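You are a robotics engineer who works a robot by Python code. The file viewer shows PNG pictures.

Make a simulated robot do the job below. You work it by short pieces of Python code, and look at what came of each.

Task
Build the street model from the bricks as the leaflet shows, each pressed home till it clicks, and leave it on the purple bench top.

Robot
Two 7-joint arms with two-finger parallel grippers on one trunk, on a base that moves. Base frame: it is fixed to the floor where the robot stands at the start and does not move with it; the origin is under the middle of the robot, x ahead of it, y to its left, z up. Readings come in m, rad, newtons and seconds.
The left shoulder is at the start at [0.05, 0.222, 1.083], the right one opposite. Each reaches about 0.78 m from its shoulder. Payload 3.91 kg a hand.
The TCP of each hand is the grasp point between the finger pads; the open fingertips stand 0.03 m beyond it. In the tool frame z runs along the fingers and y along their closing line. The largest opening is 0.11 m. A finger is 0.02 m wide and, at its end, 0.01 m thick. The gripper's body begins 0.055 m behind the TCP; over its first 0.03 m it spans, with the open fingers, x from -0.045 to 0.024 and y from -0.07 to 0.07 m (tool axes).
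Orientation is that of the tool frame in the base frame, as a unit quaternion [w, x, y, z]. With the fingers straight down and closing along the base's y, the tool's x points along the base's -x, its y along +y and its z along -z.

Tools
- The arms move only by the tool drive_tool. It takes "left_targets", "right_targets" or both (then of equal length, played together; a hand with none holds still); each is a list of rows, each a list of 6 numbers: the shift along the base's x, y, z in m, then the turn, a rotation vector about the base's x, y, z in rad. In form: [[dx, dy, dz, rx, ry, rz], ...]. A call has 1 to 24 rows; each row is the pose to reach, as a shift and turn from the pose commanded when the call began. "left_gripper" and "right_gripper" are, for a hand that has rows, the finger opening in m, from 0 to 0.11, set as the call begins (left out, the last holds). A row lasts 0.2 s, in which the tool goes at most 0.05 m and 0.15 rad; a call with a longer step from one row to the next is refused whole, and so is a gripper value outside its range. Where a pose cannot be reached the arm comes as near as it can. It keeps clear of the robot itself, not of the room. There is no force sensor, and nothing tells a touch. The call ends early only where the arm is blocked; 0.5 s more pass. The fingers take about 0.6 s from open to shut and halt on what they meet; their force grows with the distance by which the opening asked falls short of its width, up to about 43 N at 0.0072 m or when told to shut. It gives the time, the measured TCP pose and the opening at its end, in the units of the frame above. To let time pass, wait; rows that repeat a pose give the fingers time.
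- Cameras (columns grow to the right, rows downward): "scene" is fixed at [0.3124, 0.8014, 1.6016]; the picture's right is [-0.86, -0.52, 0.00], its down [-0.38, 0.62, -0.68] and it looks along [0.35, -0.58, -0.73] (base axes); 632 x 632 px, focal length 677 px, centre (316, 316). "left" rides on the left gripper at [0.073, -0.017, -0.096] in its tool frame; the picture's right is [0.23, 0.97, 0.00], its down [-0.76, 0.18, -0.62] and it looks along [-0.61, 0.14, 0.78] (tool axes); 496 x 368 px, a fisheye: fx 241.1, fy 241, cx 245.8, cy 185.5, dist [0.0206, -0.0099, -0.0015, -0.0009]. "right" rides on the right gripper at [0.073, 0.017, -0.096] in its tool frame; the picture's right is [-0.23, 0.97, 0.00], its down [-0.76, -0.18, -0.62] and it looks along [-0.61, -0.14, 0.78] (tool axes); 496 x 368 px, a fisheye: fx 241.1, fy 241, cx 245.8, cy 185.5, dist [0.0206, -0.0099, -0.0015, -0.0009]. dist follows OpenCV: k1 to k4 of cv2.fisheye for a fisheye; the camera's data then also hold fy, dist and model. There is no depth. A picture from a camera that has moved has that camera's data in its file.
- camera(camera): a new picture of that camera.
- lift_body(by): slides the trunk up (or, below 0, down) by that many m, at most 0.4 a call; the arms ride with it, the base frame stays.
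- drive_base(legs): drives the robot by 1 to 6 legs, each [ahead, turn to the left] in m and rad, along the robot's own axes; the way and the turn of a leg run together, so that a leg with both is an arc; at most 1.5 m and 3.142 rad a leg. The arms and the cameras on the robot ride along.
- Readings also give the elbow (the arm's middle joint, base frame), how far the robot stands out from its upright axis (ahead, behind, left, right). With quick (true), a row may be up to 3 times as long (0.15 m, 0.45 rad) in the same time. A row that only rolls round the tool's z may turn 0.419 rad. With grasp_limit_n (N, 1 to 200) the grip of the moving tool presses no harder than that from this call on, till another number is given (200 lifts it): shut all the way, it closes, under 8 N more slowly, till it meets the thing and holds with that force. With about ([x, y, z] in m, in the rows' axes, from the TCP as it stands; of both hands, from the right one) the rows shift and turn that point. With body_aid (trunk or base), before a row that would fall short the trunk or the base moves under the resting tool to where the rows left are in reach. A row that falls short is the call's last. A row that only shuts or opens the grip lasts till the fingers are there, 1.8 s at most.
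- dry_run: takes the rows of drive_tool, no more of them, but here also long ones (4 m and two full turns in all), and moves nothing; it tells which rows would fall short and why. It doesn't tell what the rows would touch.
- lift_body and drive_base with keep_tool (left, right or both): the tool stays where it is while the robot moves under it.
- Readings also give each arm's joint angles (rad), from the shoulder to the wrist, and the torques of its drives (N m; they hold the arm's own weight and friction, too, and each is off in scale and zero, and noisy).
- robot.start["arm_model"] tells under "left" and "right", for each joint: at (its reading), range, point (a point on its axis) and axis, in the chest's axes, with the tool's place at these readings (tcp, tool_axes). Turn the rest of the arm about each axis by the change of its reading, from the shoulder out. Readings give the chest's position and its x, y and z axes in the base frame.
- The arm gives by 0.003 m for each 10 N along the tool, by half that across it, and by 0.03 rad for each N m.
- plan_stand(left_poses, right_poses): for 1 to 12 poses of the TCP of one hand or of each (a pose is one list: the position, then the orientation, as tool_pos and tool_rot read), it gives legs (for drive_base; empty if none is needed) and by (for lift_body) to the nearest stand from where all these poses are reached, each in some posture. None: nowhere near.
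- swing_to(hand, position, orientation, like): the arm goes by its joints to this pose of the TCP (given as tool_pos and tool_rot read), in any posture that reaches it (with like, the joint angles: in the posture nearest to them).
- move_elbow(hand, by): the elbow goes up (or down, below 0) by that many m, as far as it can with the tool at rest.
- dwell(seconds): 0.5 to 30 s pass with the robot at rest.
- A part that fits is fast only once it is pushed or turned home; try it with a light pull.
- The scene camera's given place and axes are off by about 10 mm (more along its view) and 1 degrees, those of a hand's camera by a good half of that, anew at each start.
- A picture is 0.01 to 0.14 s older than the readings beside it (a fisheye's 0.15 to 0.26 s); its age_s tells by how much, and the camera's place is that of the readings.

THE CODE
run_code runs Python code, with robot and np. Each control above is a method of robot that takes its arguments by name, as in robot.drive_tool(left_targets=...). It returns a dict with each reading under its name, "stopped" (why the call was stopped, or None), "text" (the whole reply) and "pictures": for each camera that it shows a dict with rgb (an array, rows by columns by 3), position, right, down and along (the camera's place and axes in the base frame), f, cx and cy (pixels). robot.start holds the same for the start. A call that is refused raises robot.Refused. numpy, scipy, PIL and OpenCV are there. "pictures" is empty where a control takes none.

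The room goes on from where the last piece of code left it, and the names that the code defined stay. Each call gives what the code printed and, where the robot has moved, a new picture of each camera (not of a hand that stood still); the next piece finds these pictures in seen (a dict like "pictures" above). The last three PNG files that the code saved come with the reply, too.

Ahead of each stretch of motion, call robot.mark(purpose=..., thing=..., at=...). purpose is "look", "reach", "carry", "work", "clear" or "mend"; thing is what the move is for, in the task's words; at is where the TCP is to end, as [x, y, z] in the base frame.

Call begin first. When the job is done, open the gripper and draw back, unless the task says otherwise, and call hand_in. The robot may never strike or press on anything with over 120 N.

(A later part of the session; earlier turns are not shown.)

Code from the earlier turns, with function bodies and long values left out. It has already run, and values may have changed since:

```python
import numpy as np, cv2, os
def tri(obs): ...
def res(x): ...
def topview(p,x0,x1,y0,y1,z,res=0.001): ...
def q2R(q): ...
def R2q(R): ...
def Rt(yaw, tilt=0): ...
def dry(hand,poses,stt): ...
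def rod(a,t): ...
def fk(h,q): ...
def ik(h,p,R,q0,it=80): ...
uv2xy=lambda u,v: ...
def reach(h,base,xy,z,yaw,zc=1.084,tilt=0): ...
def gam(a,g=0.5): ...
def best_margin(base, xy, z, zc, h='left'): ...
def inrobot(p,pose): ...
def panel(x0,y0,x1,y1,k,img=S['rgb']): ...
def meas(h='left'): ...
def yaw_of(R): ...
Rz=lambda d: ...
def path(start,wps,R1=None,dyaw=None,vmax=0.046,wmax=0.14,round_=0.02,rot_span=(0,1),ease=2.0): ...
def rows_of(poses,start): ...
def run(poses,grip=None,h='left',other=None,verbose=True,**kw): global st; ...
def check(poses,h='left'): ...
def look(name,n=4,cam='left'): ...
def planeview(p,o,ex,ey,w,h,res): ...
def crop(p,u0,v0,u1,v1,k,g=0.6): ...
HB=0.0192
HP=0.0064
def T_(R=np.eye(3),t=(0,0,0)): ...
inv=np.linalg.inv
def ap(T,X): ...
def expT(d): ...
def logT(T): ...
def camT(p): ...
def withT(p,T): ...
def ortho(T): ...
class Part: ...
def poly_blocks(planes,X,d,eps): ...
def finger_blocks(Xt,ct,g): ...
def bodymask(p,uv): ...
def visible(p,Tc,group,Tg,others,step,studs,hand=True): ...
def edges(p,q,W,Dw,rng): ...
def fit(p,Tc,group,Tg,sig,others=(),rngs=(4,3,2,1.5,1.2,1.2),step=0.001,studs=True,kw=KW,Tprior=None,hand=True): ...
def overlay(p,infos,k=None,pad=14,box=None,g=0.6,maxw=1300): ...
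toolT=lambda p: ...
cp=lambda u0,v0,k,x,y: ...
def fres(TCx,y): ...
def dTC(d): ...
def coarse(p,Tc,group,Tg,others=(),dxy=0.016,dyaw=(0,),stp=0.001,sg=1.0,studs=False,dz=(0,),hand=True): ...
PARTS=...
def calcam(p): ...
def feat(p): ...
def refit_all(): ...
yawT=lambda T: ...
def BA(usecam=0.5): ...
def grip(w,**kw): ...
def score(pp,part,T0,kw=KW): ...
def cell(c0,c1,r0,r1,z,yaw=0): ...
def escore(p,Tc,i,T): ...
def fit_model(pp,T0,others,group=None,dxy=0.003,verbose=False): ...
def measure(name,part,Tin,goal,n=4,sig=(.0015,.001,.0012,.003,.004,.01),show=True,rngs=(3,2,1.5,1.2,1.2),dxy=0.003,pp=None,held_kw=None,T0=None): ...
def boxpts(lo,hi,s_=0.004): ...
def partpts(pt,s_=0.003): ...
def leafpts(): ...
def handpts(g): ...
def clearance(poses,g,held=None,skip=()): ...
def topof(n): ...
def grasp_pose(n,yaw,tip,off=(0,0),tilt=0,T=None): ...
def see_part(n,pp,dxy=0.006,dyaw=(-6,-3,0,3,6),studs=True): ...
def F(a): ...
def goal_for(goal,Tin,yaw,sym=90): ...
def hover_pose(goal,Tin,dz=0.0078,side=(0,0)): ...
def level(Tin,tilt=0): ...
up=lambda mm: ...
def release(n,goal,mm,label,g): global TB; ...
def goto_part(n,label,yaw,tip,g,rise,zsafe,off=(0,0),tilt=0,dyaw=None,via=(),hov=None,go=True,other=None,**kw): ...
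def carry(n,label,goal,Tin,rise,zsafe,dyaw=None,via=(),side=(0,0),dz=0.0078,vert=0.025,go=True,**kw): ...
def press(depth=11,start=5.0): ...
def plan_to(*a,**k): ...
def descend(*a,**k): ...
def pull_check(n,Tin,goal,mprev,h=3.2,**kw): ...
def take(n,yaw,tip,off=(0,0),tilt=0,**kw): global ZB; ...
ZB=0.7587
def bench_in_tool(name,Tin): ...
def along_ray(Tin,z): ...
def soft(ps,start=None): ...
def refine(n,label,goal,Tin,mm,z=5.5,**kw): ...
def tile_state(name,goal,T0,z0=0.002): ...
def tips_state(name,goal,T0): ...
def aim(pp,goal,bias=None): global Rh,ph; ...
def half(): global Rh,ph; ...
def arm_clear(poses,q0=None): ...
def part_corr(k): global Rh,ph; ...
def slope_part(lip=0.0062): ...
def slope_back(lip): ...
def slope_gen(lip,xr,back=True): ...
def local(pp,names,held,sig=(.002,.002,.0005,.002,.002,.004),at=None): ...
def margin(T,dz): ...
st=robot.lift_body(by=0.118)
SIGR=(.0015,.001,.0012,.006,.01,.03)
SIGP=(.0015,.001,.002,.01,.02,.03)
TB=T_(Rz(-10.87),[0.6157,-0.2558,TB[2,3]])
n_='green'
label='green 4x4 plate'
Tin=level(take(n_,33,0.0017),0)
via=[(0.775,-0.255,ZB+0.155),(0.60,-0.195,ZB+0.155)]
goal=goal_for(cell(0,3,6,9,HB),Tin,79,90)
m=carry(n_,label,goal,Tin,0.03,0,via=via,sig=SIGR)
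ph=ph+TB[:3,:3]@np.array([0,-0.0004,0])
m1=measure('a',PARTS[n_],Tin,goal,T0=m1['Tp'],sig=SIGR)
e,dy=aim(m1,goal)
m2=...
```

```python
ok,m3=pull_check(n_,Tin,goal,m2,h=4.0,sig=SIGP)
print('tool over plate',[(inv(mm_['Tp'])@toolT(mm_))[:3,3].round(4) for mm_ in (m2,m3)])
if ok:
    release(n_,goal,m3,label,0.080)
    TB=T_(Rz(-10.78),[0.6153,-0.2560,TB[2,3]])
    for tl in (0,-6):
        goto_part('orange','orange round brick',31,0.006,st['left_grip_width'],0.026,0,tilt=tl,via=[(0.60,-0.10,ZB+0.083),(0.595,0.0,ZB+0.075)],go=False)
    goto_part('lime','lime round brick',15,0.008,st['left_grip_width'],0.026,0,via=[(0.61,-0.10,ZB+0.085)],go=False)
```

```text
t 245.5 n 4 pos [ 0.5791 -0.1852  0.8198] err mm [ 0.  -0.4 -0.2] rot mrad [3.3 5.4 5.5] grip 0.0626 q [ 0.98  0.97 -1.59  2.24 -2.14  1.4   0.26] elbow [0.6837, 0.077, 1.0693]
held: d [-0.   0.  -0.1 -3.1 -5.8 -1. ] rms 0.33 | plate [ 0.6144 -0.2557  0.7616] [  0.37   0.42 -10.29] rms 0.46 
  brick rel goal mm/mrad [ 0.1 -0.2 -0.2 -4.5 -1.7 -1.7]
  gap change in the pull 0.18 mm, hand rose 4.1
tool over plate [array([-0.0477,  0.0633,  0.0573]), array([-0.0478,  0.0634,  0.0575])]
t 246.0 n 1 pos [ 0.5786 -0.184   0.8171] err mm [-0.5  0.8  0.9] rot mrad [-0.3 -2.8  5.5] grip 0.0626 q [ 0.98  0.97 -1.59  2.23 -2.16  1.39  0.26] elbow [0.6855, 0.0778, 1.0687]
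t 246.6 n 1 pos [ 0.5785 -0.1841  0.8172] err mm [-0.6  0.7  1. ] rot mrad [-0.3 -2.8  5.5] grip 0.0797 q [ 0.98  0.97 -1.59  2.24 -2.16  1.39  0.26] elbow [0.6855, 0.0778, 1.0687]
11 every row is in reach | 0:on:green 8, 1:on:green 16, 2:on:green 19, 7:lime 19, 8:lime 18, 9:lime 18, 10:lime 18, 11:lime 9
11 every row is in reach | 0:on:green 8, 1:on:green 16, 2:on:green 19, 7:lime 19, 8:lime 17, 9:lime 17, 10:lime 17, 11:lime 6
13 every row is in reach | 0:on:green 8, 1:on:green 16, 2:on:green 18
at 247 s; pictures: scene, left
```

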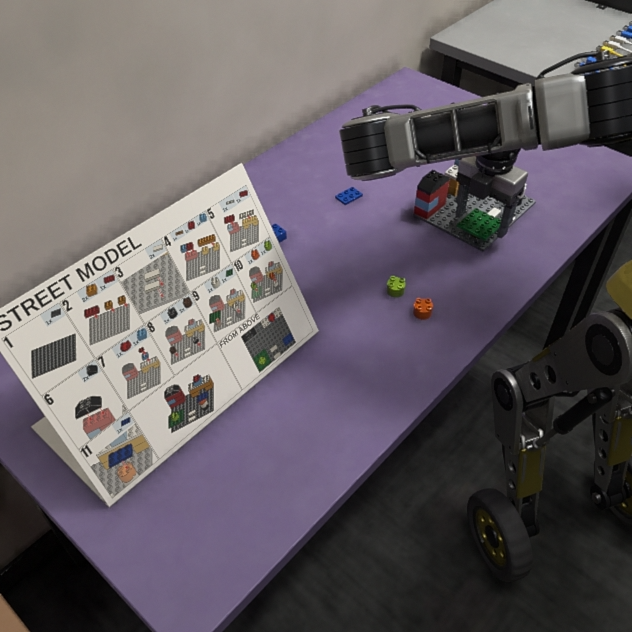

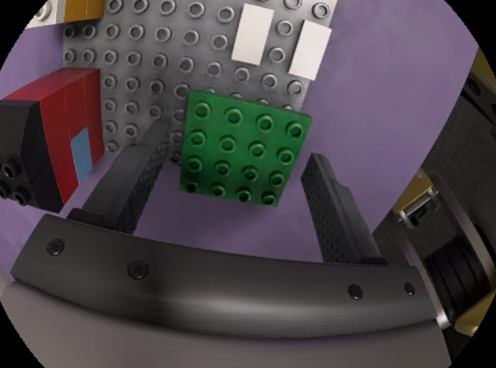

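```python
pp=goto_part('orange','orange round brick',31,0.006,st['left_grip_width'],0.03,0,via=[(0.60,-0.10,ZB+0.086),(0.595,0.0,ZB+0.077)])
```

```text
11 every row is in reach | 0:on:green 8, 1:on:green 18, 7:lime 19, 8:lime 18, 9:lime 18, 10:lime 18, 11:lime 9
t 249.0 n 11 pos [0.5842 0.0531 0.8238] err mm [0.  1.5 0.4] rot mrad [3.2 3.1 4.5] grip 0.0797 q [ 0.81  1.88 -1.79  2.44 -2.27  0.83 -1.05] elbow [0.5575, 0.252, 1.2195]
orange [0.5835 0.0525 0.757 ] yaw 30.5 rms 0.39 moved mm [-0.7  0.8 -0.4]
at 249 s; pictures: scene, left, a.png
```

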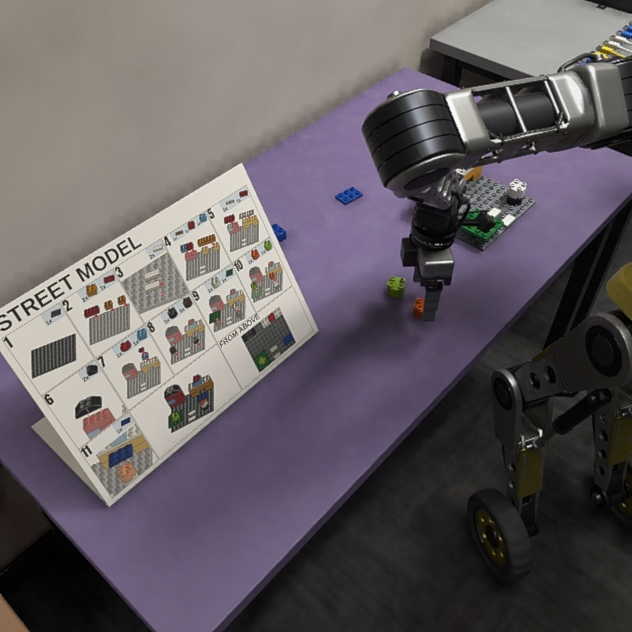

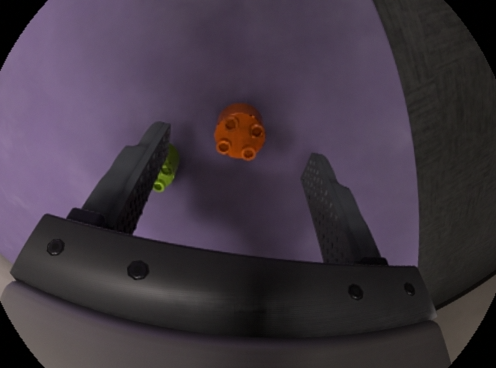

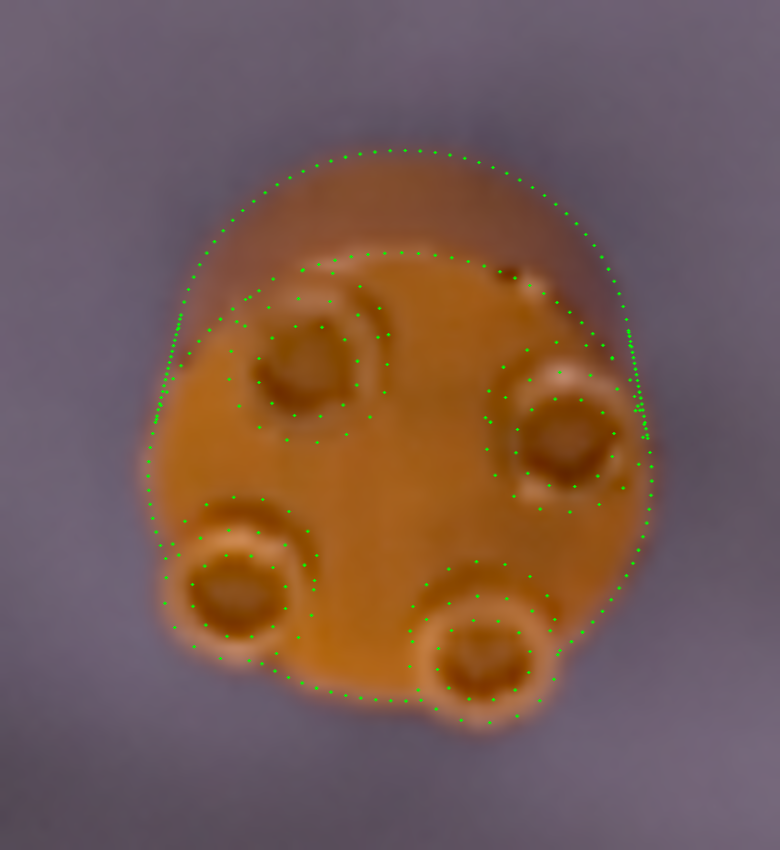

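```python
n_='orange'; label='orange round brick'
_run0=run; _once=[0.052]
def run(poses,grip=None,**kw):
    if _once and grip is None: grip=_once.pop()
    return _run0(poses,grip=grip,**kw)
try: Tin=level(take(n_,31,0.0065),0)
finally: run=_run0
print(Tin.round(4))
goal=goal_for(cell(9,10,7,8,2*HB),Tin,-11,90)
via=[(0.598,-0.02,ZB+0.083),(0.585,-0.14,ZB+0.108),(0.565,-0.26,ZB+0.118)]
carry(n_,label,goal,Tin,0.035,0,via=via,go=False)
```

```text
t 250.1 n 5 pos [0.5839 0.0524 0.7945] err mm [0.5 1.4 1.4] rot mrad [2.  0.4 0.6] grip 0.0514 q [ 0.78  1.78 -1.85  2.37 -2.38  0.78 -1.02] elbow [0.5771, 0.2433, 1.199]
t 250.7 n 1 pos [0.584  0.0525 0.7944] err mm [0.6 1.5 1.3] rot mrad [2.  0.4 0.6] grip 0.0304 q [ 0.78  1.78 -1.85  2.37 -2.38  0.78 -1.02] elbow [0.5777, 0.2456, 1.1995]
open: in tool [ 0.2 -0.2 35.9] ideal [-0.  -0.  36.5] z 0.7586 rms 0.41
shut: in tool [ 0.2  0.3 35.5] d [ 0.   0.3  0.4 -0.3 -3.6 -4.5] rms 0.46
[[-1.00e+00 -5.10e-03  0.00e+00  2.00e-04]
 [-5.10e-03  1.00e+00  0.00e+00  3.00e-04]
 [ 0.00e+00  0.00e+00 -1.00e+00  3.55e-02]
 [ 0.00e+00  0.00e+00  0.00e+00  1.00e+00]]
14 every row is in reach yaw -10 | 9:on:whiteR 20, 10:on:whiteR 6, 11:on:whiteR 4, 12:on:whiteR 3, 13:on:whiteR 3
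at 251 s; pictures: scene, left, grasp.png
```

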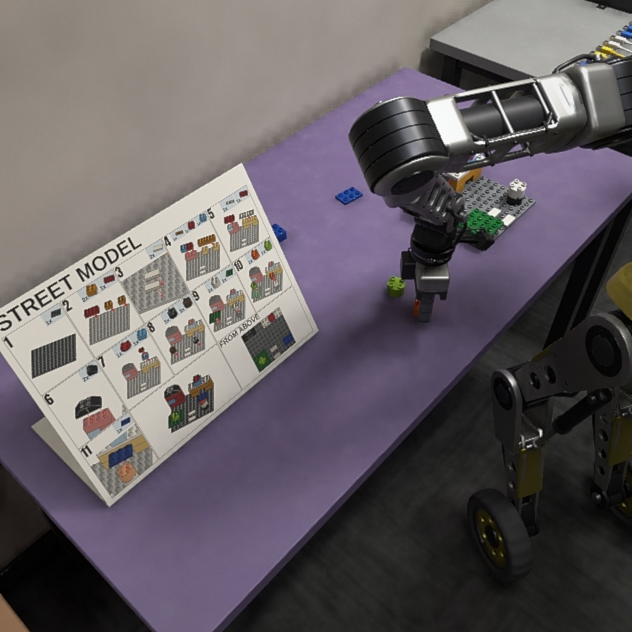

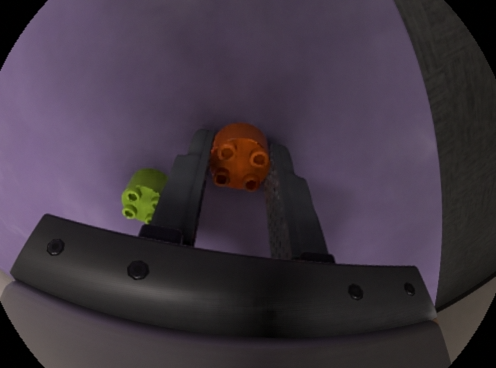

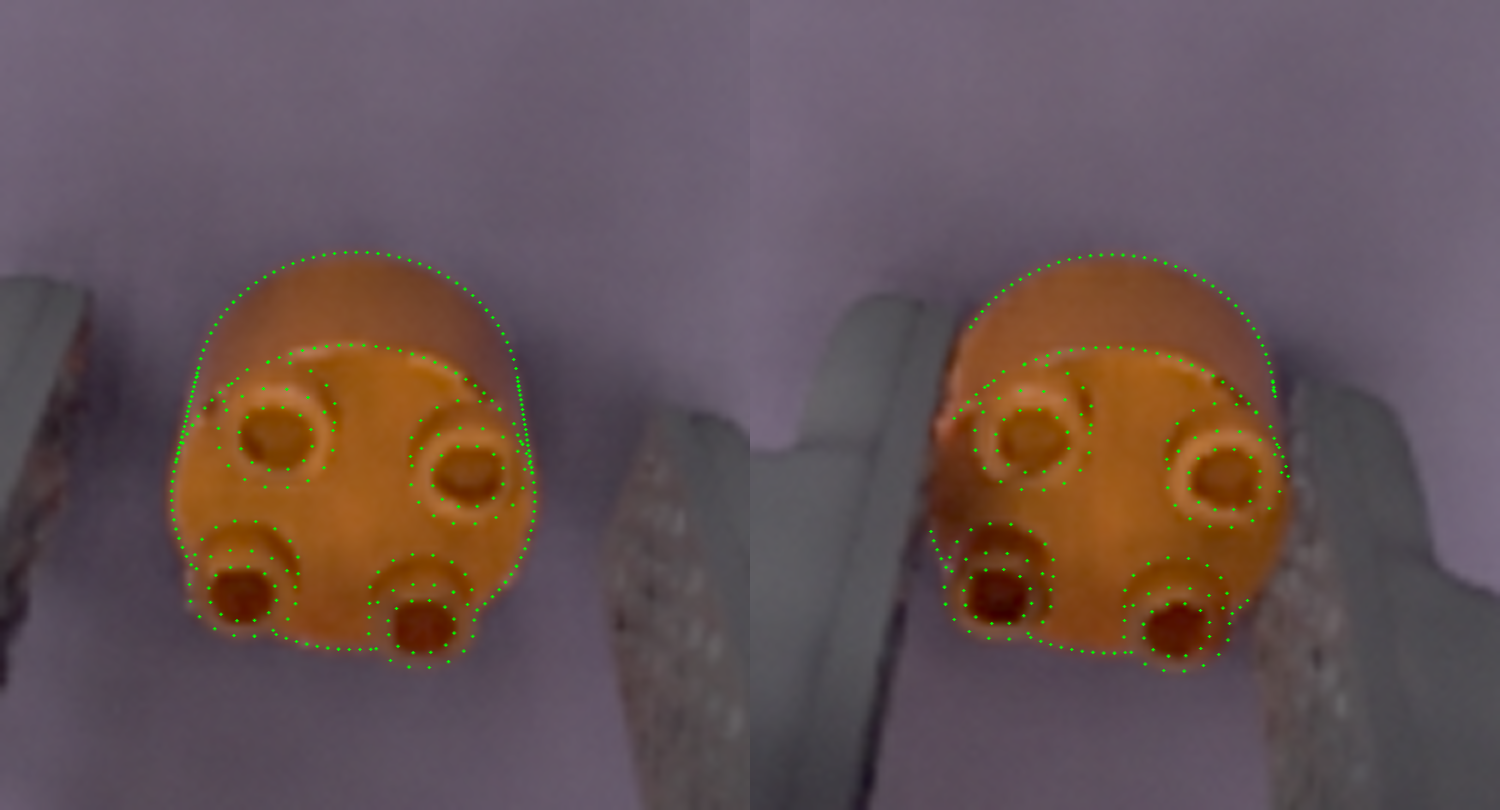

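```python
m=carry(n_,label,goal,Tin,0.035,0,via=via,sig=SIGR)
q=local(m,['black','whiteR'],PARTS[n_],at=goal); aim(q,goal); aim(m,goal)
```

```text
14 every row is in reach yaw -10 | 9:on:whiteR 20, 10:on:whiteR 6, 11:on:whiteR 4, 12:on:whiteR 3, 13:on:whiteR 3
t 253.6 n 14 pos [ 0.5569 -0.3101  0.8479] err mm [0.6 0.1 0.8] rot mrad [-0.4 -4.   2.8] grip 0.0304 q [ 1.14  0.53 -1.56  1.96 -2.    1.52 -1.21] elbow [0.6911, -0.0523, 1.0598]
held: d [-0.1 -0.1 -0.1  1.4 -3.8  0. ] rms 0.45 | plate [ 0.6152 -0.2546  0.7591] [ -0.17  -0.21 -10.38] rms 0.40 
  brick rel goal mm/mrad [ 0.7 -1.1  8.4  4.7 -4.2 -4.3]
  off (plate axes) mm [ 0.47 -0.94  8.4 ] yaw corr 0.24
  local shift mm/mrad [ 0.56  0.2  -0.24  0.2  -0.13 -0.12] rms 0.56
  off (plate axes) mm [-0.09 -1.13  8.64] yaw corr 0.24
  off (plate axes) mm [ 0.47 -0.94  8.4 ] yaw corr 0.24
at 254 s; pictures: scene, left, a.png
```

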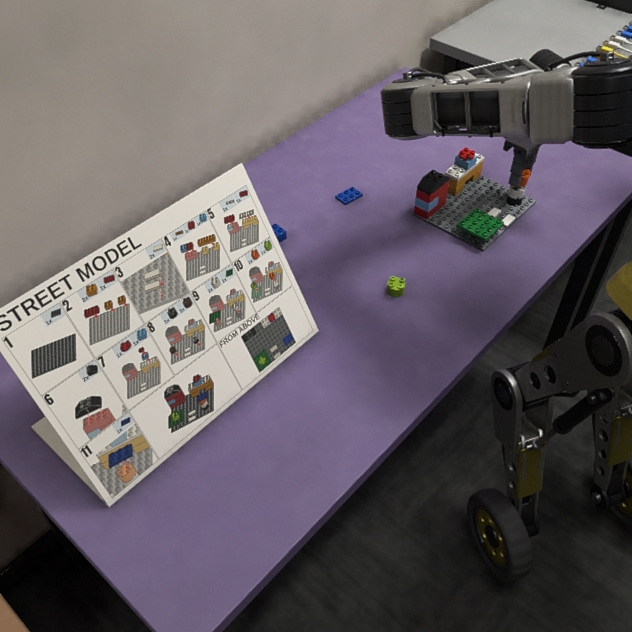

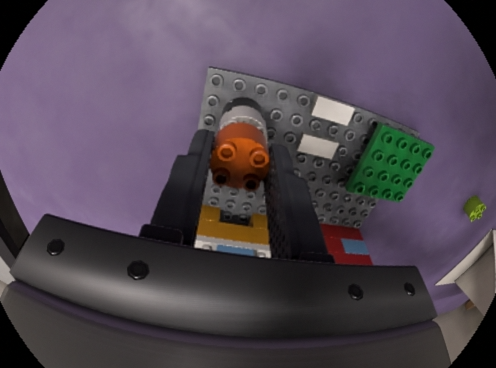

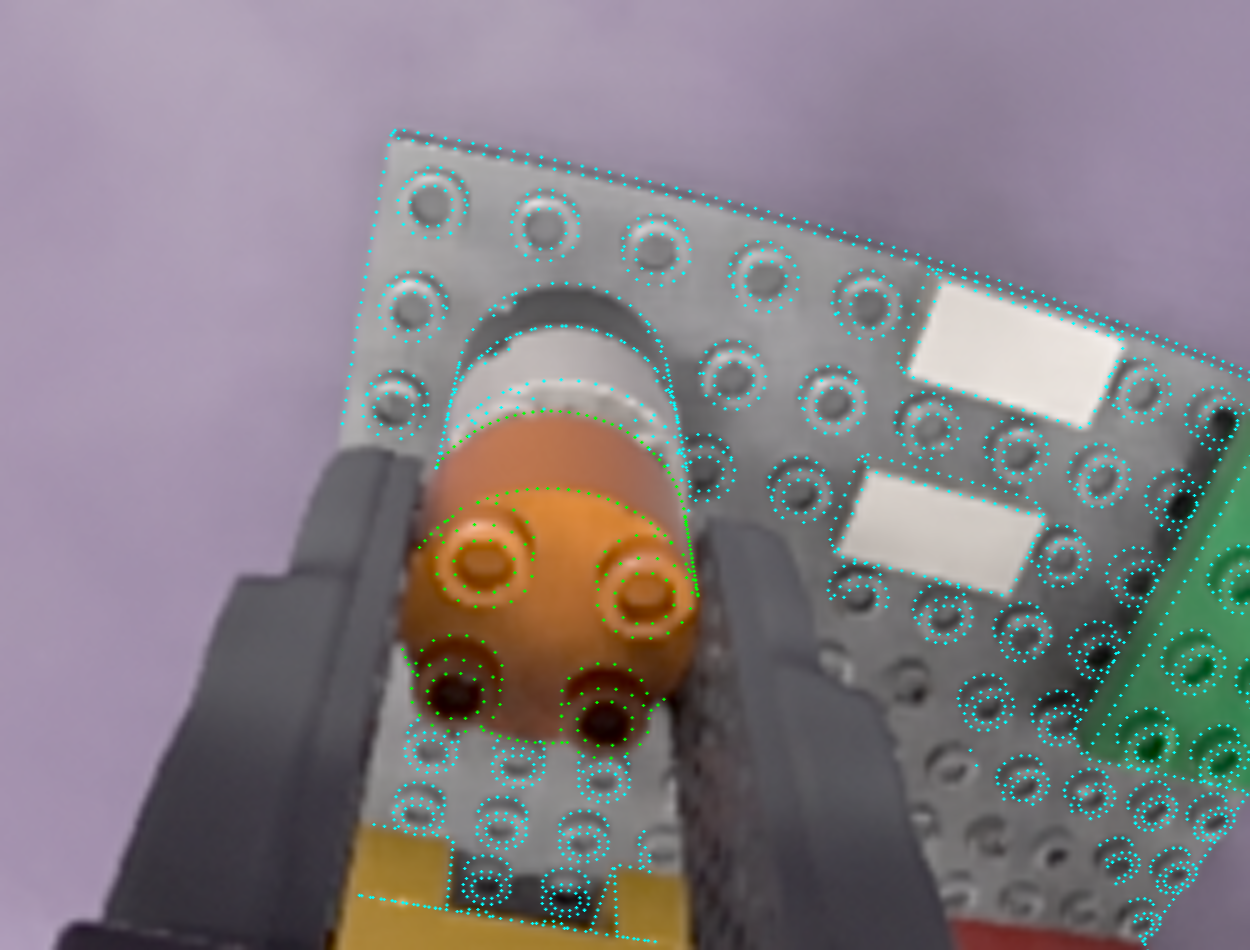

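```python
part_corr(0.25)
m1,e,dy=refine(n_,label,goal,Tin,m,z=5.5,sig=SIGR)
E0=np.array([0.4,0.3]); d_=e[:2]-E0
if np.abs(d_).max()<0.7 and abs(dy)<1:
    ph=ph+TB[:3,:3]@np.r_[E0*0.6/1000,0]; part_corr(0.8); press(11)
    m2=measure('a',PARTS[n_],Tin,goal,T0=m1['Tp'],n=3,sig=SIGP)
```

```text
t 254.3 n 3 pos [ 0.5575 -0.3091  0.8452] err mm [1.2 0.9 1. ] rot mrad [-0.4 -4.   1.7] grip 0.0304 q [ 1.13  0.54 -1.56  1.96 -2.01  1.52 -1.21] elbow [0.6875, -0.0533, 1.0606]
held: d [ 0.   0.1 -0.3  3.2 -4.4  2.1] rms 0.41 | plate [ 0.6162 -0.2546  0.7596] [ -0.1   -0.06 -10.33] rms 0.38 
  brick rel goal mm/mrad [ 0.   0.1  4.9  5.4 -7.4 -2.9]
  off (plate axes) mm [-0.17  0.19  4.95] yaw corr 0.16
t 256.0 n 8 pos [ 0.5571 -0.3099  0.8381] err mm [0.5 0.1 9.8] rot mrad [-0.4 -4.  -0.6] grip 0.0304 q [ 1.12  0.53 -1.57  1.94 -2.02  1.5  -1.22] elbow [0.6861, -0.0541, 1.0567]
  torques [5.28, -0.34, 1.41, 0.32, -0.46, -1.08, 0.06]
held: d [  0.3   0.   -0.3   2.6 -15.2   1.3] rms 0.41 | plate [ 0.6151 -0.2553  0.7587] [ -0.05   0.06 -10.32] rms 0.38 
  brick rel goal mm/mrad [  0.9   0.2  -1.3   3.8 -20.3  -3.9]
at 256 s; pictures: scene, left, a.png
```

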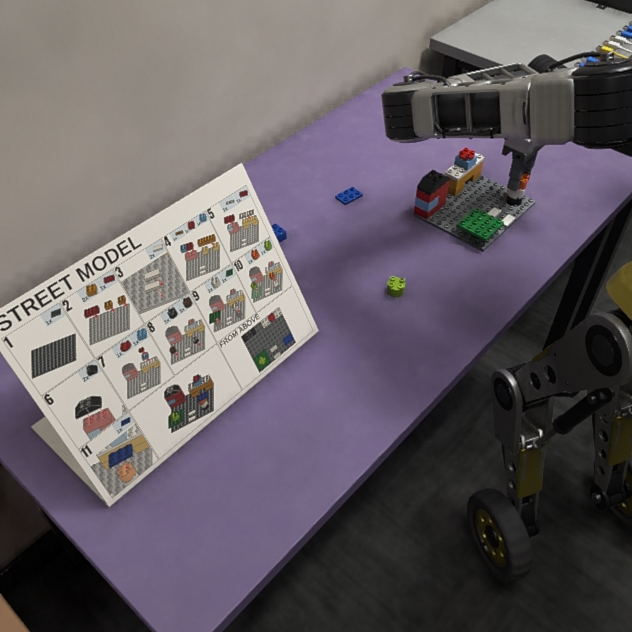

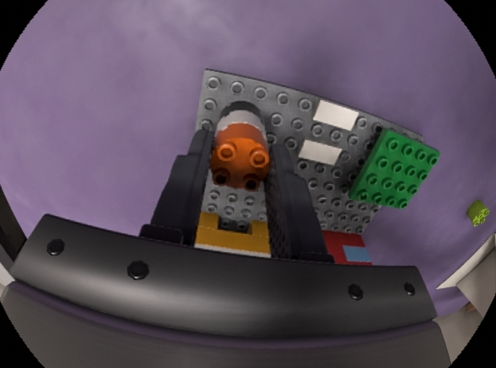

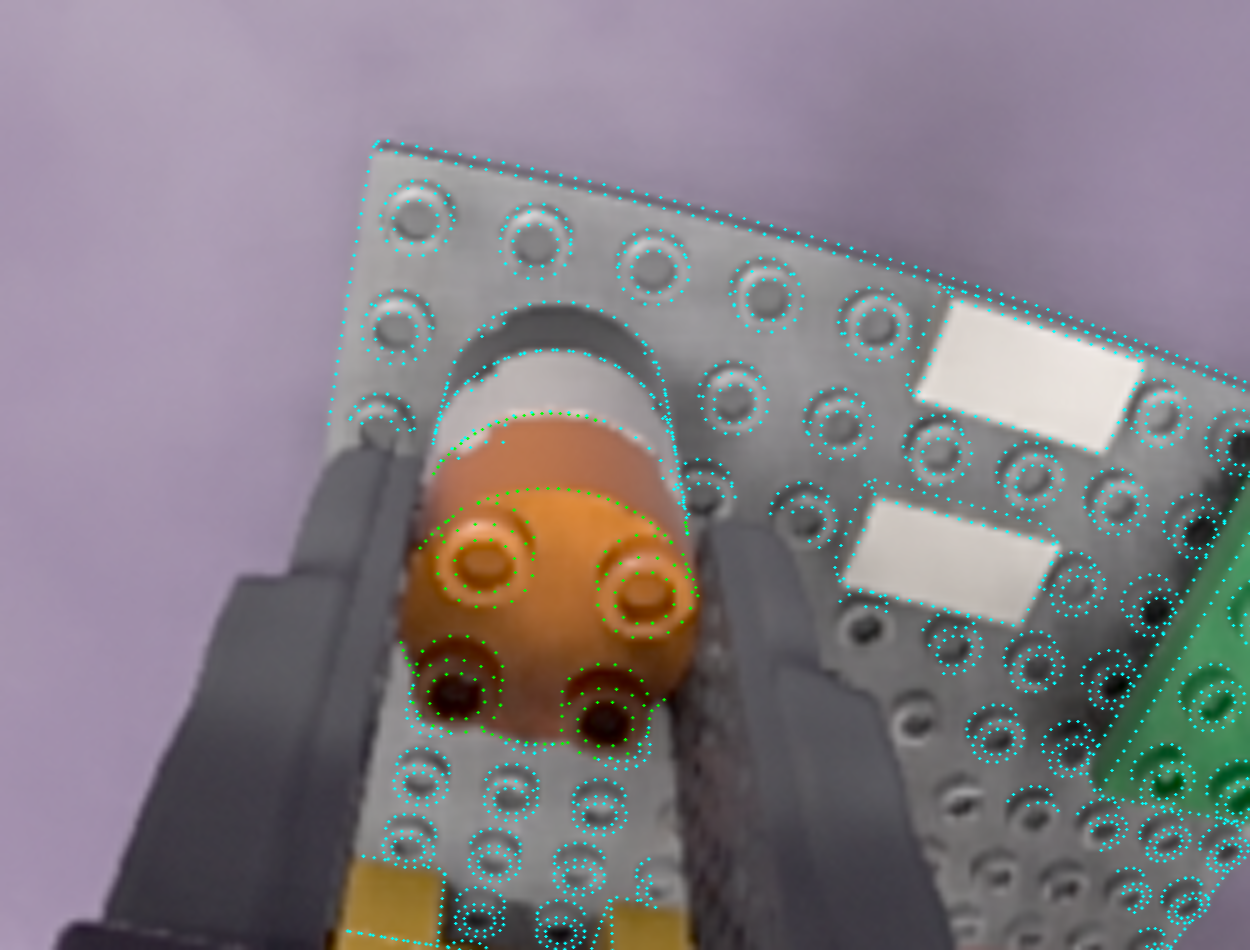

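```python
ok,m3=pull_check(n_,Tin,goal,m2,h=3.6,sig=SIGP)
print('tool over plate',[(inv(mm_['Tp'])@toolT(mm_))[:3,3].round(4) for mm_ in (m2,m3)])
if ok:
    release(n_,goal,m3,label,0.052)
    TB=T_(Rz(-10.35),[0.6155,-0.2549,TB[2,3]])
    goto_part('lime','lime round brick',15,0.0085,0.052,0.042,0,via=[(0.59,-0.17,ZB+0.125),(0.635,-0.02,ZB+0.09)],go=False)
```

```text
t 257.0 n 4 pos [ 0.5561 -0.3096  0.8428] err mm [-0.5  0.4 -0.1] rot mrad [-2.   0.2 -4.6] grip 0.0304 q [ 1.13  0.54 -1.56  1.96 -2.01  1.51 -1.22] elbow [0.6874, -0.0559, 1.0585]
held: d [  0.6   0.   -0.7   5.2 -18.1   0.3] rms 0.44 | plate [ 0.6139 -0.2556  0.7623] [ -0.54   0.5  -10.62] rms 0.38 
  brick rel goal mm/mrad [  1.2   0.1  -1.5  12.7 -27.1  -3.8]
  gap change in the pull -0.21 mm, hand rose 4.7
tool over plate [array([-0.0474, -0.0642,  0.0793]), array([-0.0476, -0.0644,  0.0795])]
t 257.4 n 1 pos [ 0.5564 -0.3104  0.8394] err mm [-0.2 -0.4 -0.1] rot mrad [ 3.6 -4.3 -0.6] grip 0.0304 q [ 1.12  0.53 -1.57  1.95 -2.01  1.51 -1.21] elbow [0.6859, -0.0553, 1.0575]
t 258.0 n 1 pos [ 0.5564 -0.3104  0.8395] err mm [-0.2 -0.4  0. ] rot mrad [ 3.6 -4.3 -0.6] grip 0.0521 q [ 1.12  0.53 -1.57  1.95 -2.01  1.51 -1.21] elbow [0.6859, -0.0553, 1.0575]
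14 every row is in reach | 0:on:orange 9, 1:on:orange 15, 10:lime 17, 11:lime 16, 12:lime 16, 13:lime 16, 14:lime 10
at 258 s; pictures: scene, left
```

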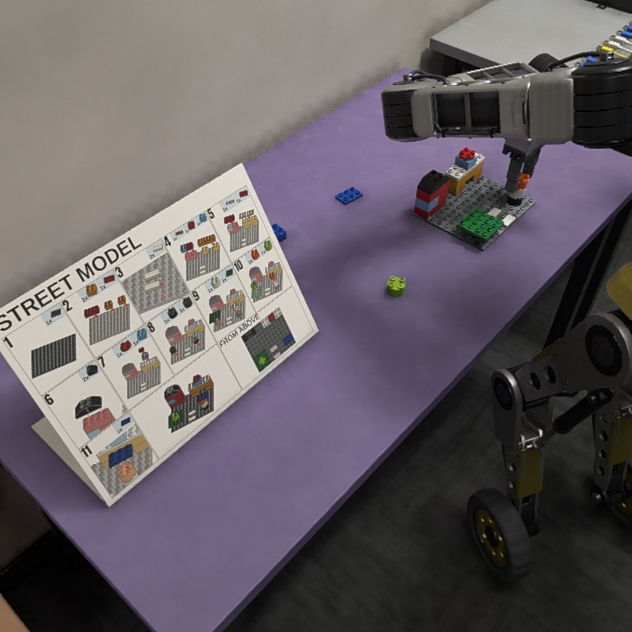

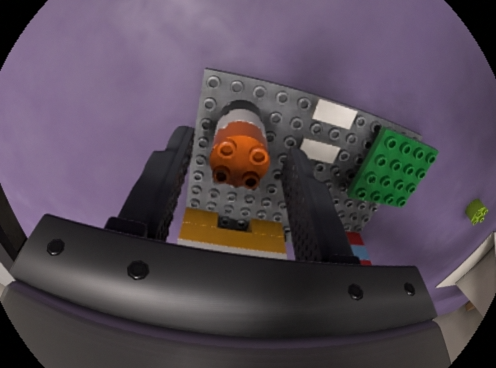

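```python
pp=goto_part('lime','lime round brick',15,0.0085,0.052,0.044,0,via=[(0.59,-0.17,ZB+0.127),(0.635,-0.02,ZB+0.09)])
```

```text
14 every row is in reach | 0:on:orange 9, 1:on:orange 16, 10:lime 17, 11:lime 16, 12:lime 16, 13:lime 16, 14:lime 10
t 261.1 n 14 pos [0.6476 0.0293 0.823 ] err mm [ 0.9  1.  -0.4] rot mrad [-0.  -0.  -1.7] grip 0.0521 q [ 0.85  1.77 -1.64  2.27 -2.03  0.91 -1.53] elbow [0.5798, 0.2431, 1.1963]
lime [0.6475 0.0281 0.756 ] yaw 15.9 rms 0.34 moved mm [ 0.8 -0.3 -1.4]
at 261 s; pictures: scene, left, a.png
```

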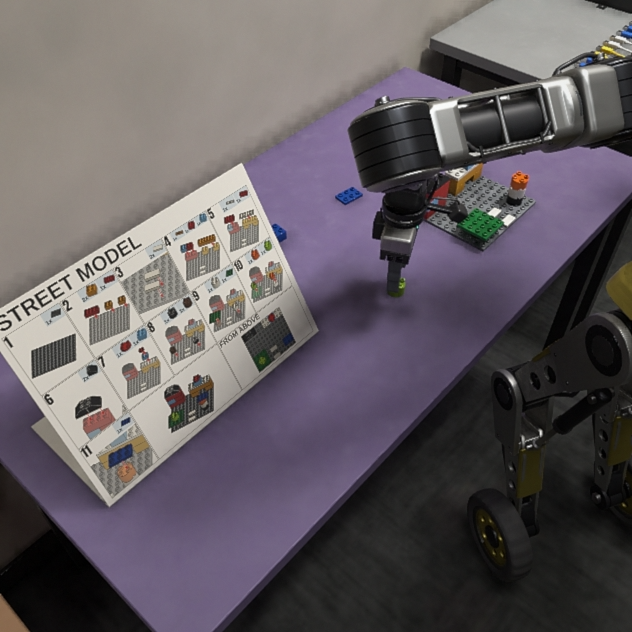

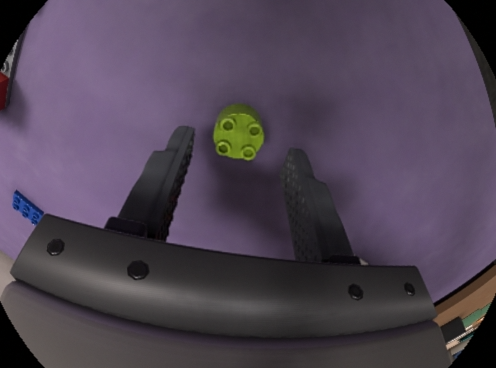

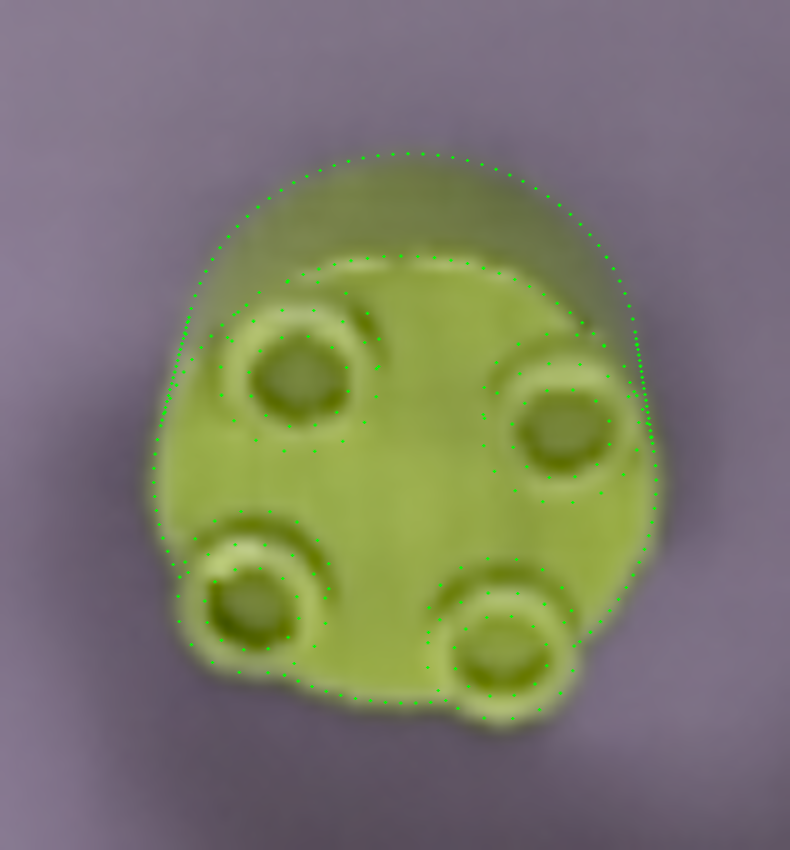

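```python
n_='lime'; label='lime round brick'
Tin=level(take(n_,15,0.0097),0)
print(Tin.round(4))
goal=goal_for(cell(1,2,7,8,HB+HP),Tin,-11,90)
via=[(0.625,-0.04,ZB+0.09),(0.59,-0.14,ZB+0.107)]
carry(n_,label,goal,Tin,0.025,0,via=via,go=False)
```

```text
t 262.0 n 4 pos [0.6476 0.0273 0.7964] err mm [1.  0.2 0.3] rot mrad [2.  0.3 2.5] grip 0.0521 q [ 0.82  1.7  -1.68  2.21 -2.1   0.86 -1.47] elbow [0.5922, 0.2309, 1.1822]
t 263.0 n 1 pos [0.647  0.0272 0.7969] err mm [0.4 0.1 0.8] rot mrad [ 0.3 -2.   2.5] grip 0.0298 q [ 0.82  1.69 -1.67  2.21 -2.1   0.86 -1.47] elbow [0.5947, 0.2316, 1.1788]
open: in tool [-0.1  0.  38.9] ideal [ 0.   0.  39.7] z 0.7575 rms 0.37
shut: in tool [ 0.1  0.2 38.3] d [-0.2  0.2  0.6  0.8 -0.8  5.8] rms 0.36
[[-1.00e+00 -1.40e-03  0.00e+00  1.00e-04]
 [-1.40e-03  1.00e+00  0.00e+00  2.00e-04]
 [ 0.00e+00  0.00e+00 -1.00e+00  3.83e-02]
 [ 0.00e+00  0.00e+00  0.00e+00  1.00e+00]]
11 every row is in reach yaw -10 | 6:on:green 19, 7:on:green 7, 8:on:green 4, 9:on:green 4, 10:on:green 4
at 263 s; pictures: scene, left, grasp.png
```

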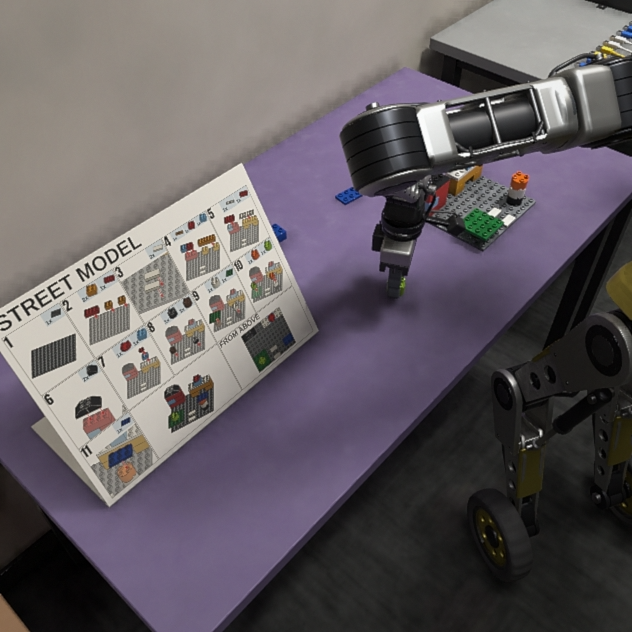

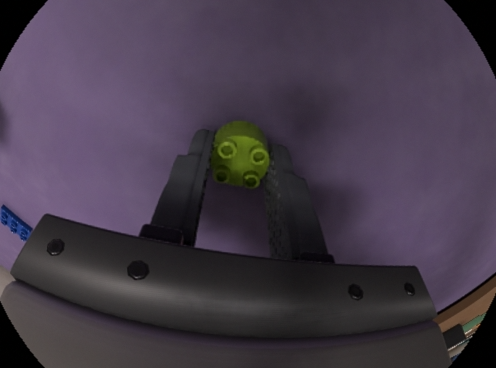

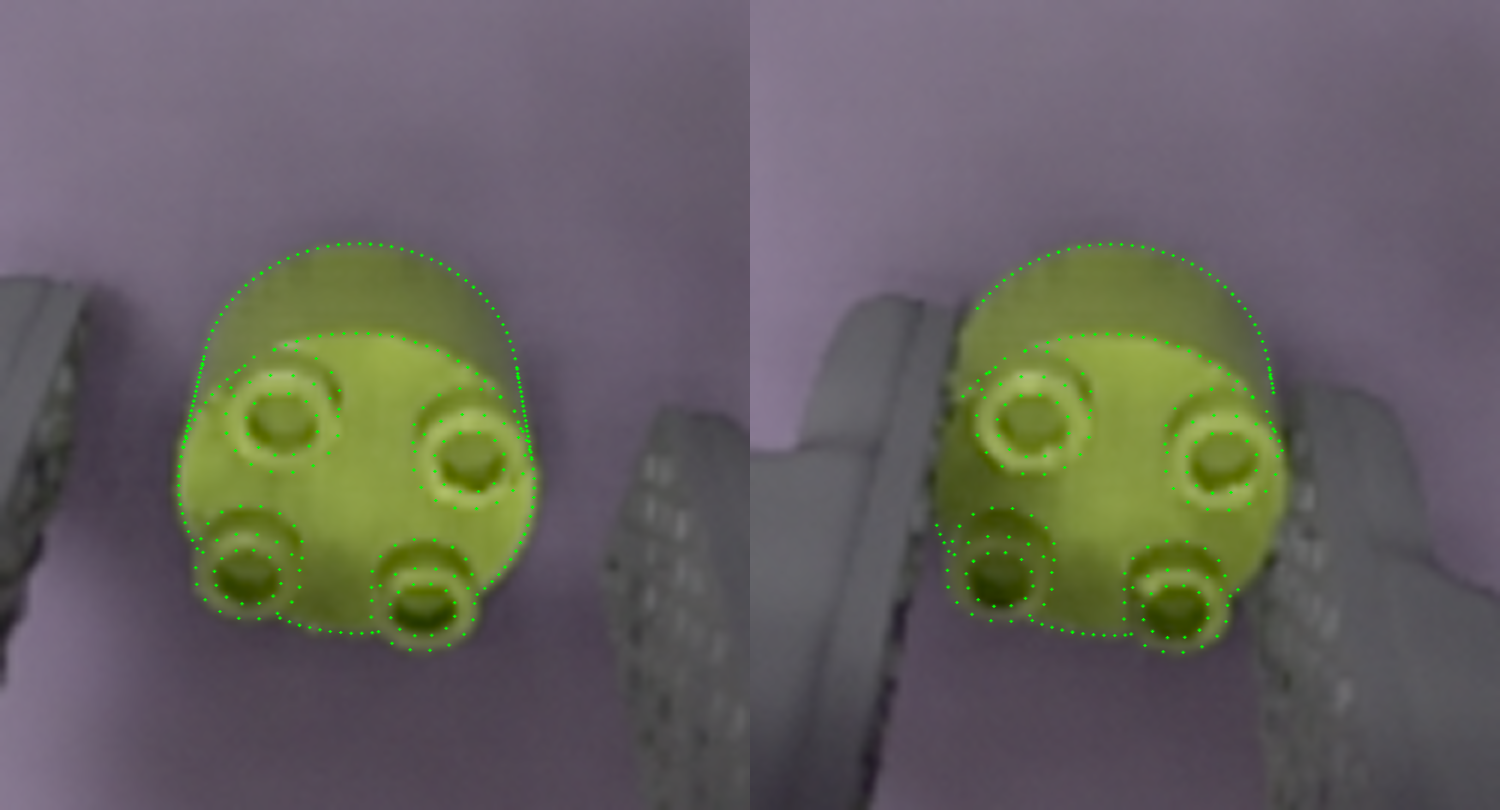

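```python
m=carry(n_,label,goal,Tin,0.025,0,via=via,sig=SIGR)
q=local(m,['green'],PARTS[n_],at=goal); aim(q,goal); aim(m,goal)
```

```text
11 every row is in reach yaw -10 | 6:on:green 19, 7:on:green 7, 8:on:green 4, 9:on:green 4, 10:on:green 4
t 265.3 n 11 pos [ 0.5797 -0.1824  0.8378] err mm [-0.1  1.1  0.7] rot mrad [ 2.  -0.2  3. ] grip 0.0298 q [ 1.02  0.99 -1.57  2.28 -2.1   1.43 -1.31] elbow [0.6858, 0.0803, 1.0787]
held: d [-0.1  0.  -0.2  1.7 -2.2 -1.1] rms 0.41 | plate [ 0.614  -0.2557  0.7589] [-2.300e-01 -1.000e-02 -1.056e+01] rms 0.40 
  brick rel goal mm/mrad [ 0.7  1.9  8.7  7.7 -1.8  5.5]
  off (plate axes) mm [0.46 2.04 8.75] yaw corr -0.32
  local shift mm/mrad [ 0.05  0.08 -0.05  0.31 -0.55 -0.14] rms 0.38
  off (plate axes) mm [0.41 1.97 8.79] yaw corr -0.33
  off (plate axes) mm [0.46 2.04 8.75] yaw corr -0.32
at 265 s; pictures: scene, left, a.png
```

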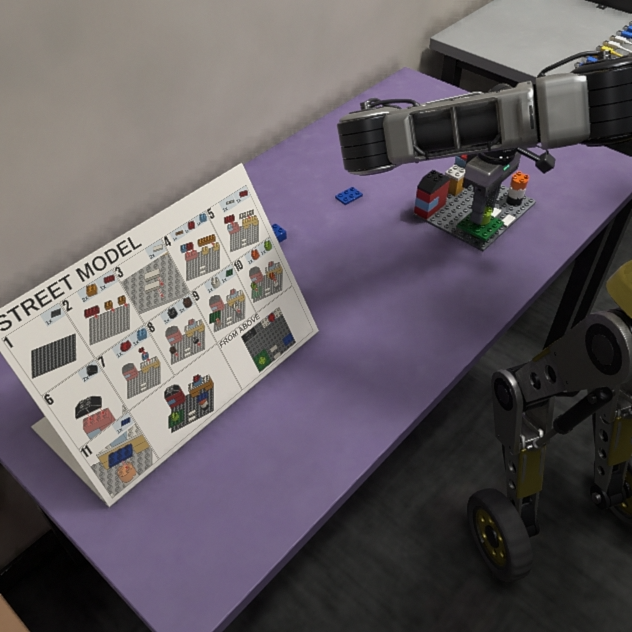

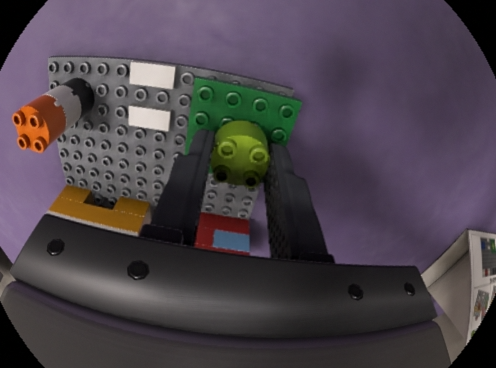

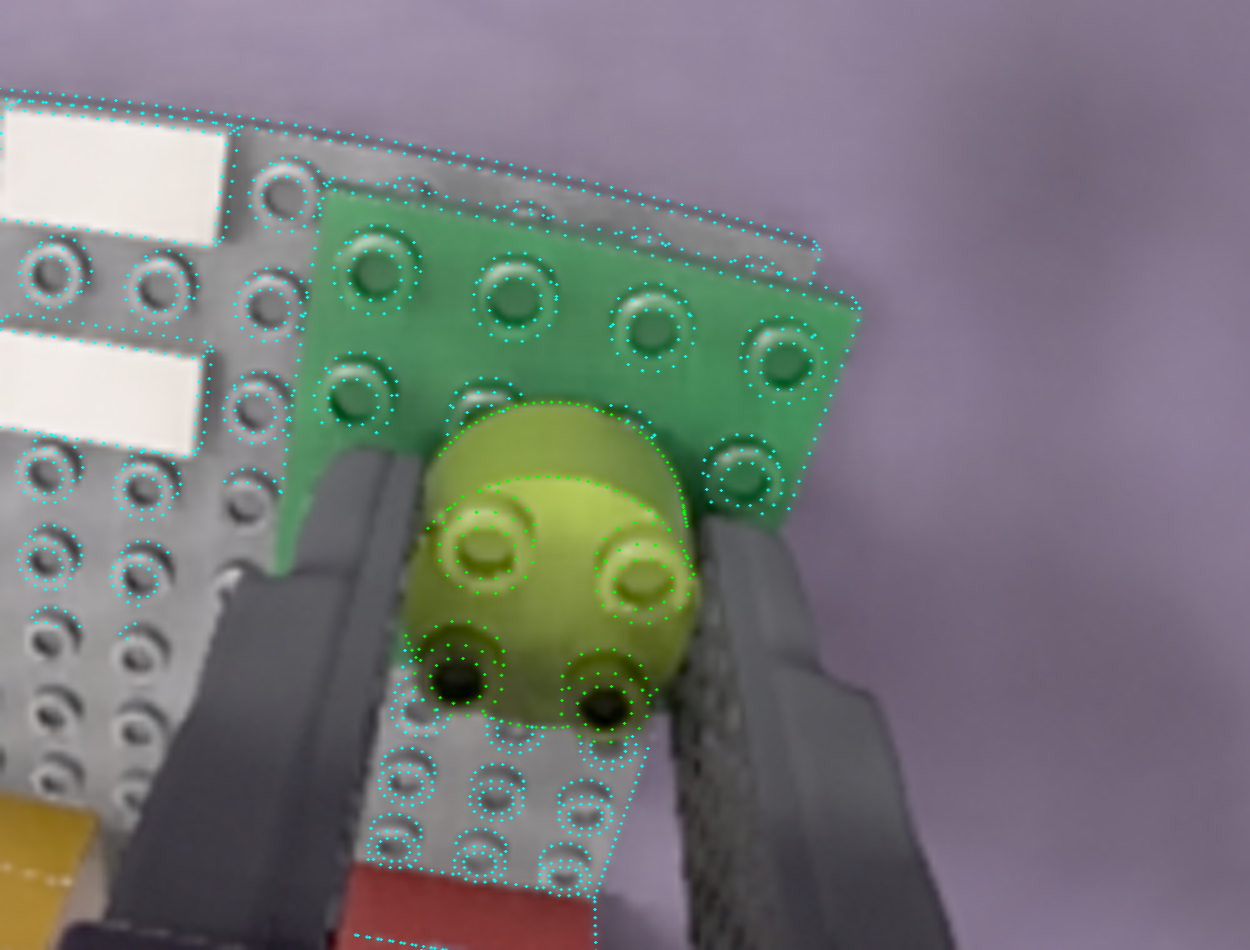

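```python
ph=ph+TB[:3,:3]@np.array([0.0003,-0.0002,0])
m1,e,dy=refine(n_,label,goal,Tin,m,z=5.6,sig=SIGR)
E0=np.array([0.35,0.3]); d_=e[:2]-E0
if np.abs(d_).max()<0.7 and abs(dy)<1:
    ph=ph+TB[:3,:3]@np.r_[E0*0.6/1000,0]; part_corr(0.8); press(11)
    m2=measure('a',PARTS[n_],Tin,goal,T0=m1['Tp'],n=3,sig=SIGP)
```

```text
t 266.0 n 3 pos [ 0.5786 -0.1855  0.8358] err mm [-0.7  0.2  1.8] rot mrad [ 4.  -0.4 -1.4] grip 0.0298 q [ 1.01  0.98 -1.57  2.27 -2.11  1.43 -1.31] elbow [0.6868, 0.0753, 1.0773]
held: d [-0.2  0.  -0.   1.1 -3.5 -0.6] rms 0.44 | plate [ 0.6133 -0.2558  0.76  ] [ -0.09  -0.04 -10.64] rms 0.41 
  brick rel goal mm/mrad [ 0.7 -1.   5.6  6.6 -2.4 -2.5]
  off (plate axes) mm [ 0.45 -0.87  5.59] yaw corr 0.14
at 266 s; pictures: scene, left, a.png
```

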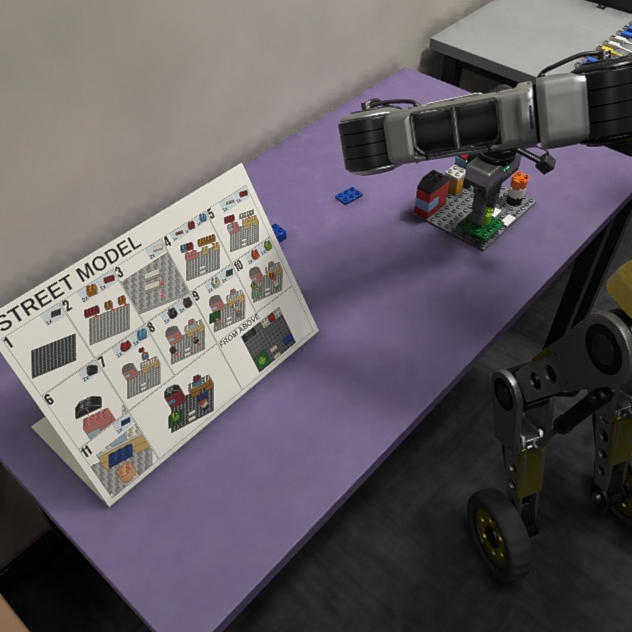

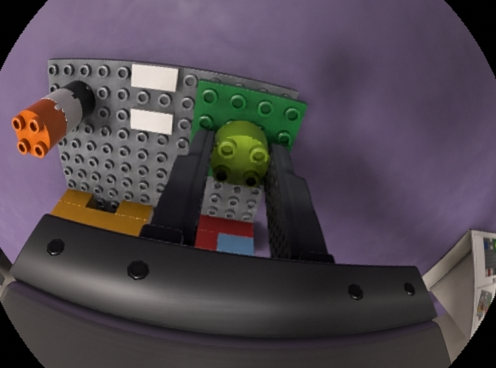

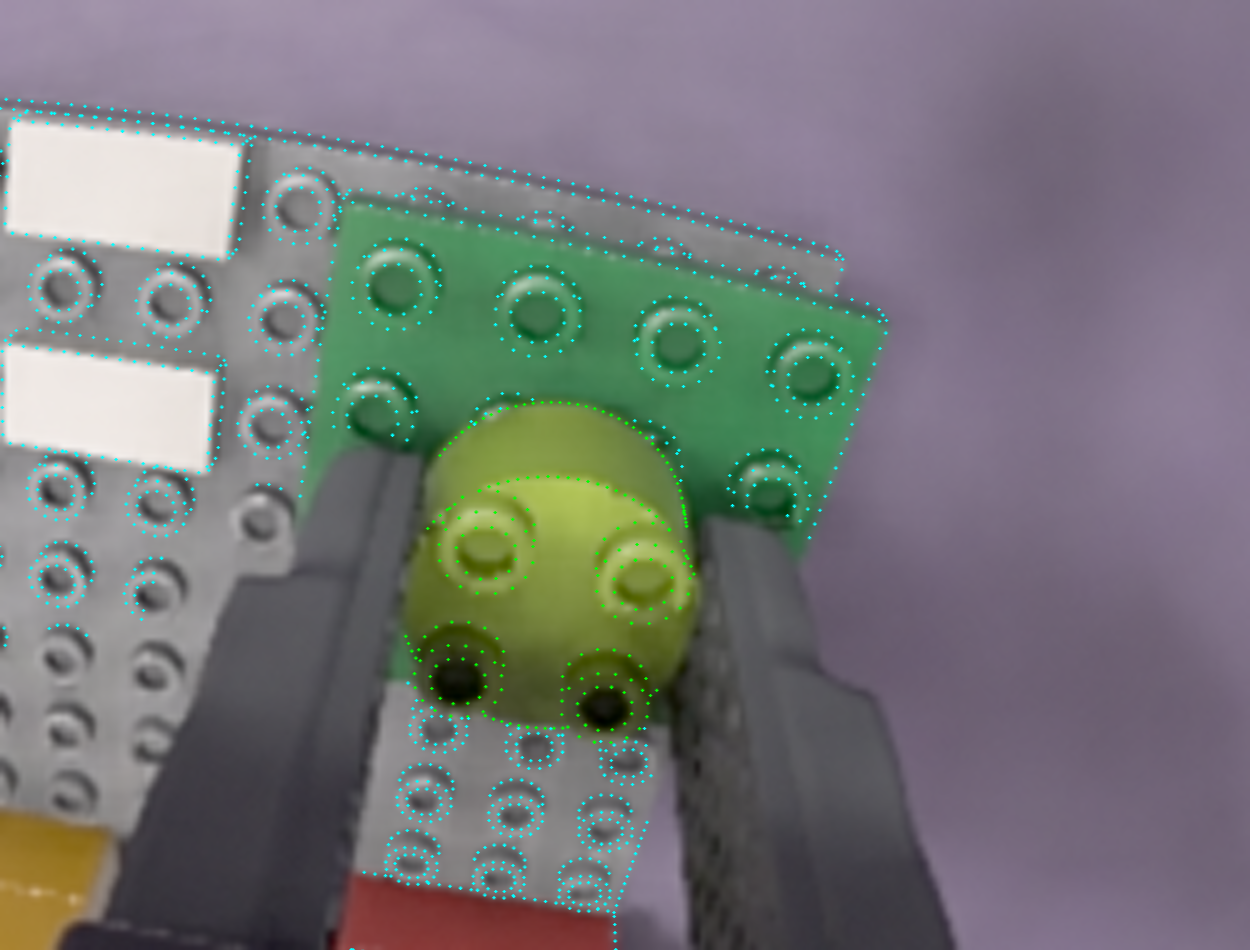

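```python
ph=ph+TB[:3,:3]@np.r_[E0/1000,0]; part_corr(0.8)
run([up(5.4),up(5.2)]); m1=measure('a',PARTS[n_],Tin,goal,T0=m1['Tp'],sig=SIGR); e,dy=aim(m1,goal); d_=e[:2]-E0
if np.abs(d_).max()<0.7 and abs(dy)<1:
    ph=ph+TB[:3,:3]@np.r_[E0*0.8/1000,0]; part_corr(0.6); press(11)
    m2=measure('a',PARTS[n_],Tin,goal,T0=m1['Tp'],n=3,sig=SIGP)
```

```text
t 266.6 n 2 pos [ 0.5796 -0.1849  0.8347] err mm [ 0.3 -0.1  1.1] rot mrad [ 4.  -0.4 -3.4] grip 0.0298 q [ 1.01  0.98 -1.57  2.27 -2.11  1.43 -1.31] elbow [0.6857, 0.0768, 1.0764]
held: d [-0.1  0.  -0.   1.3 -5.4  0.3] rms 0.41 | plate [ 0.6144 -0.2554  0.7599] [ -0.06  -0.06 -10.65] rms 0.40 
  brick rel goal mm/mrad [ 0.6 -0.8  4.6  6.4 -4.  -1.4]
  off (plate axes) mm [ 0.4  -0.71  4.65] yaw corr 0.08
at 267 s; pictures: scene, a.png
```

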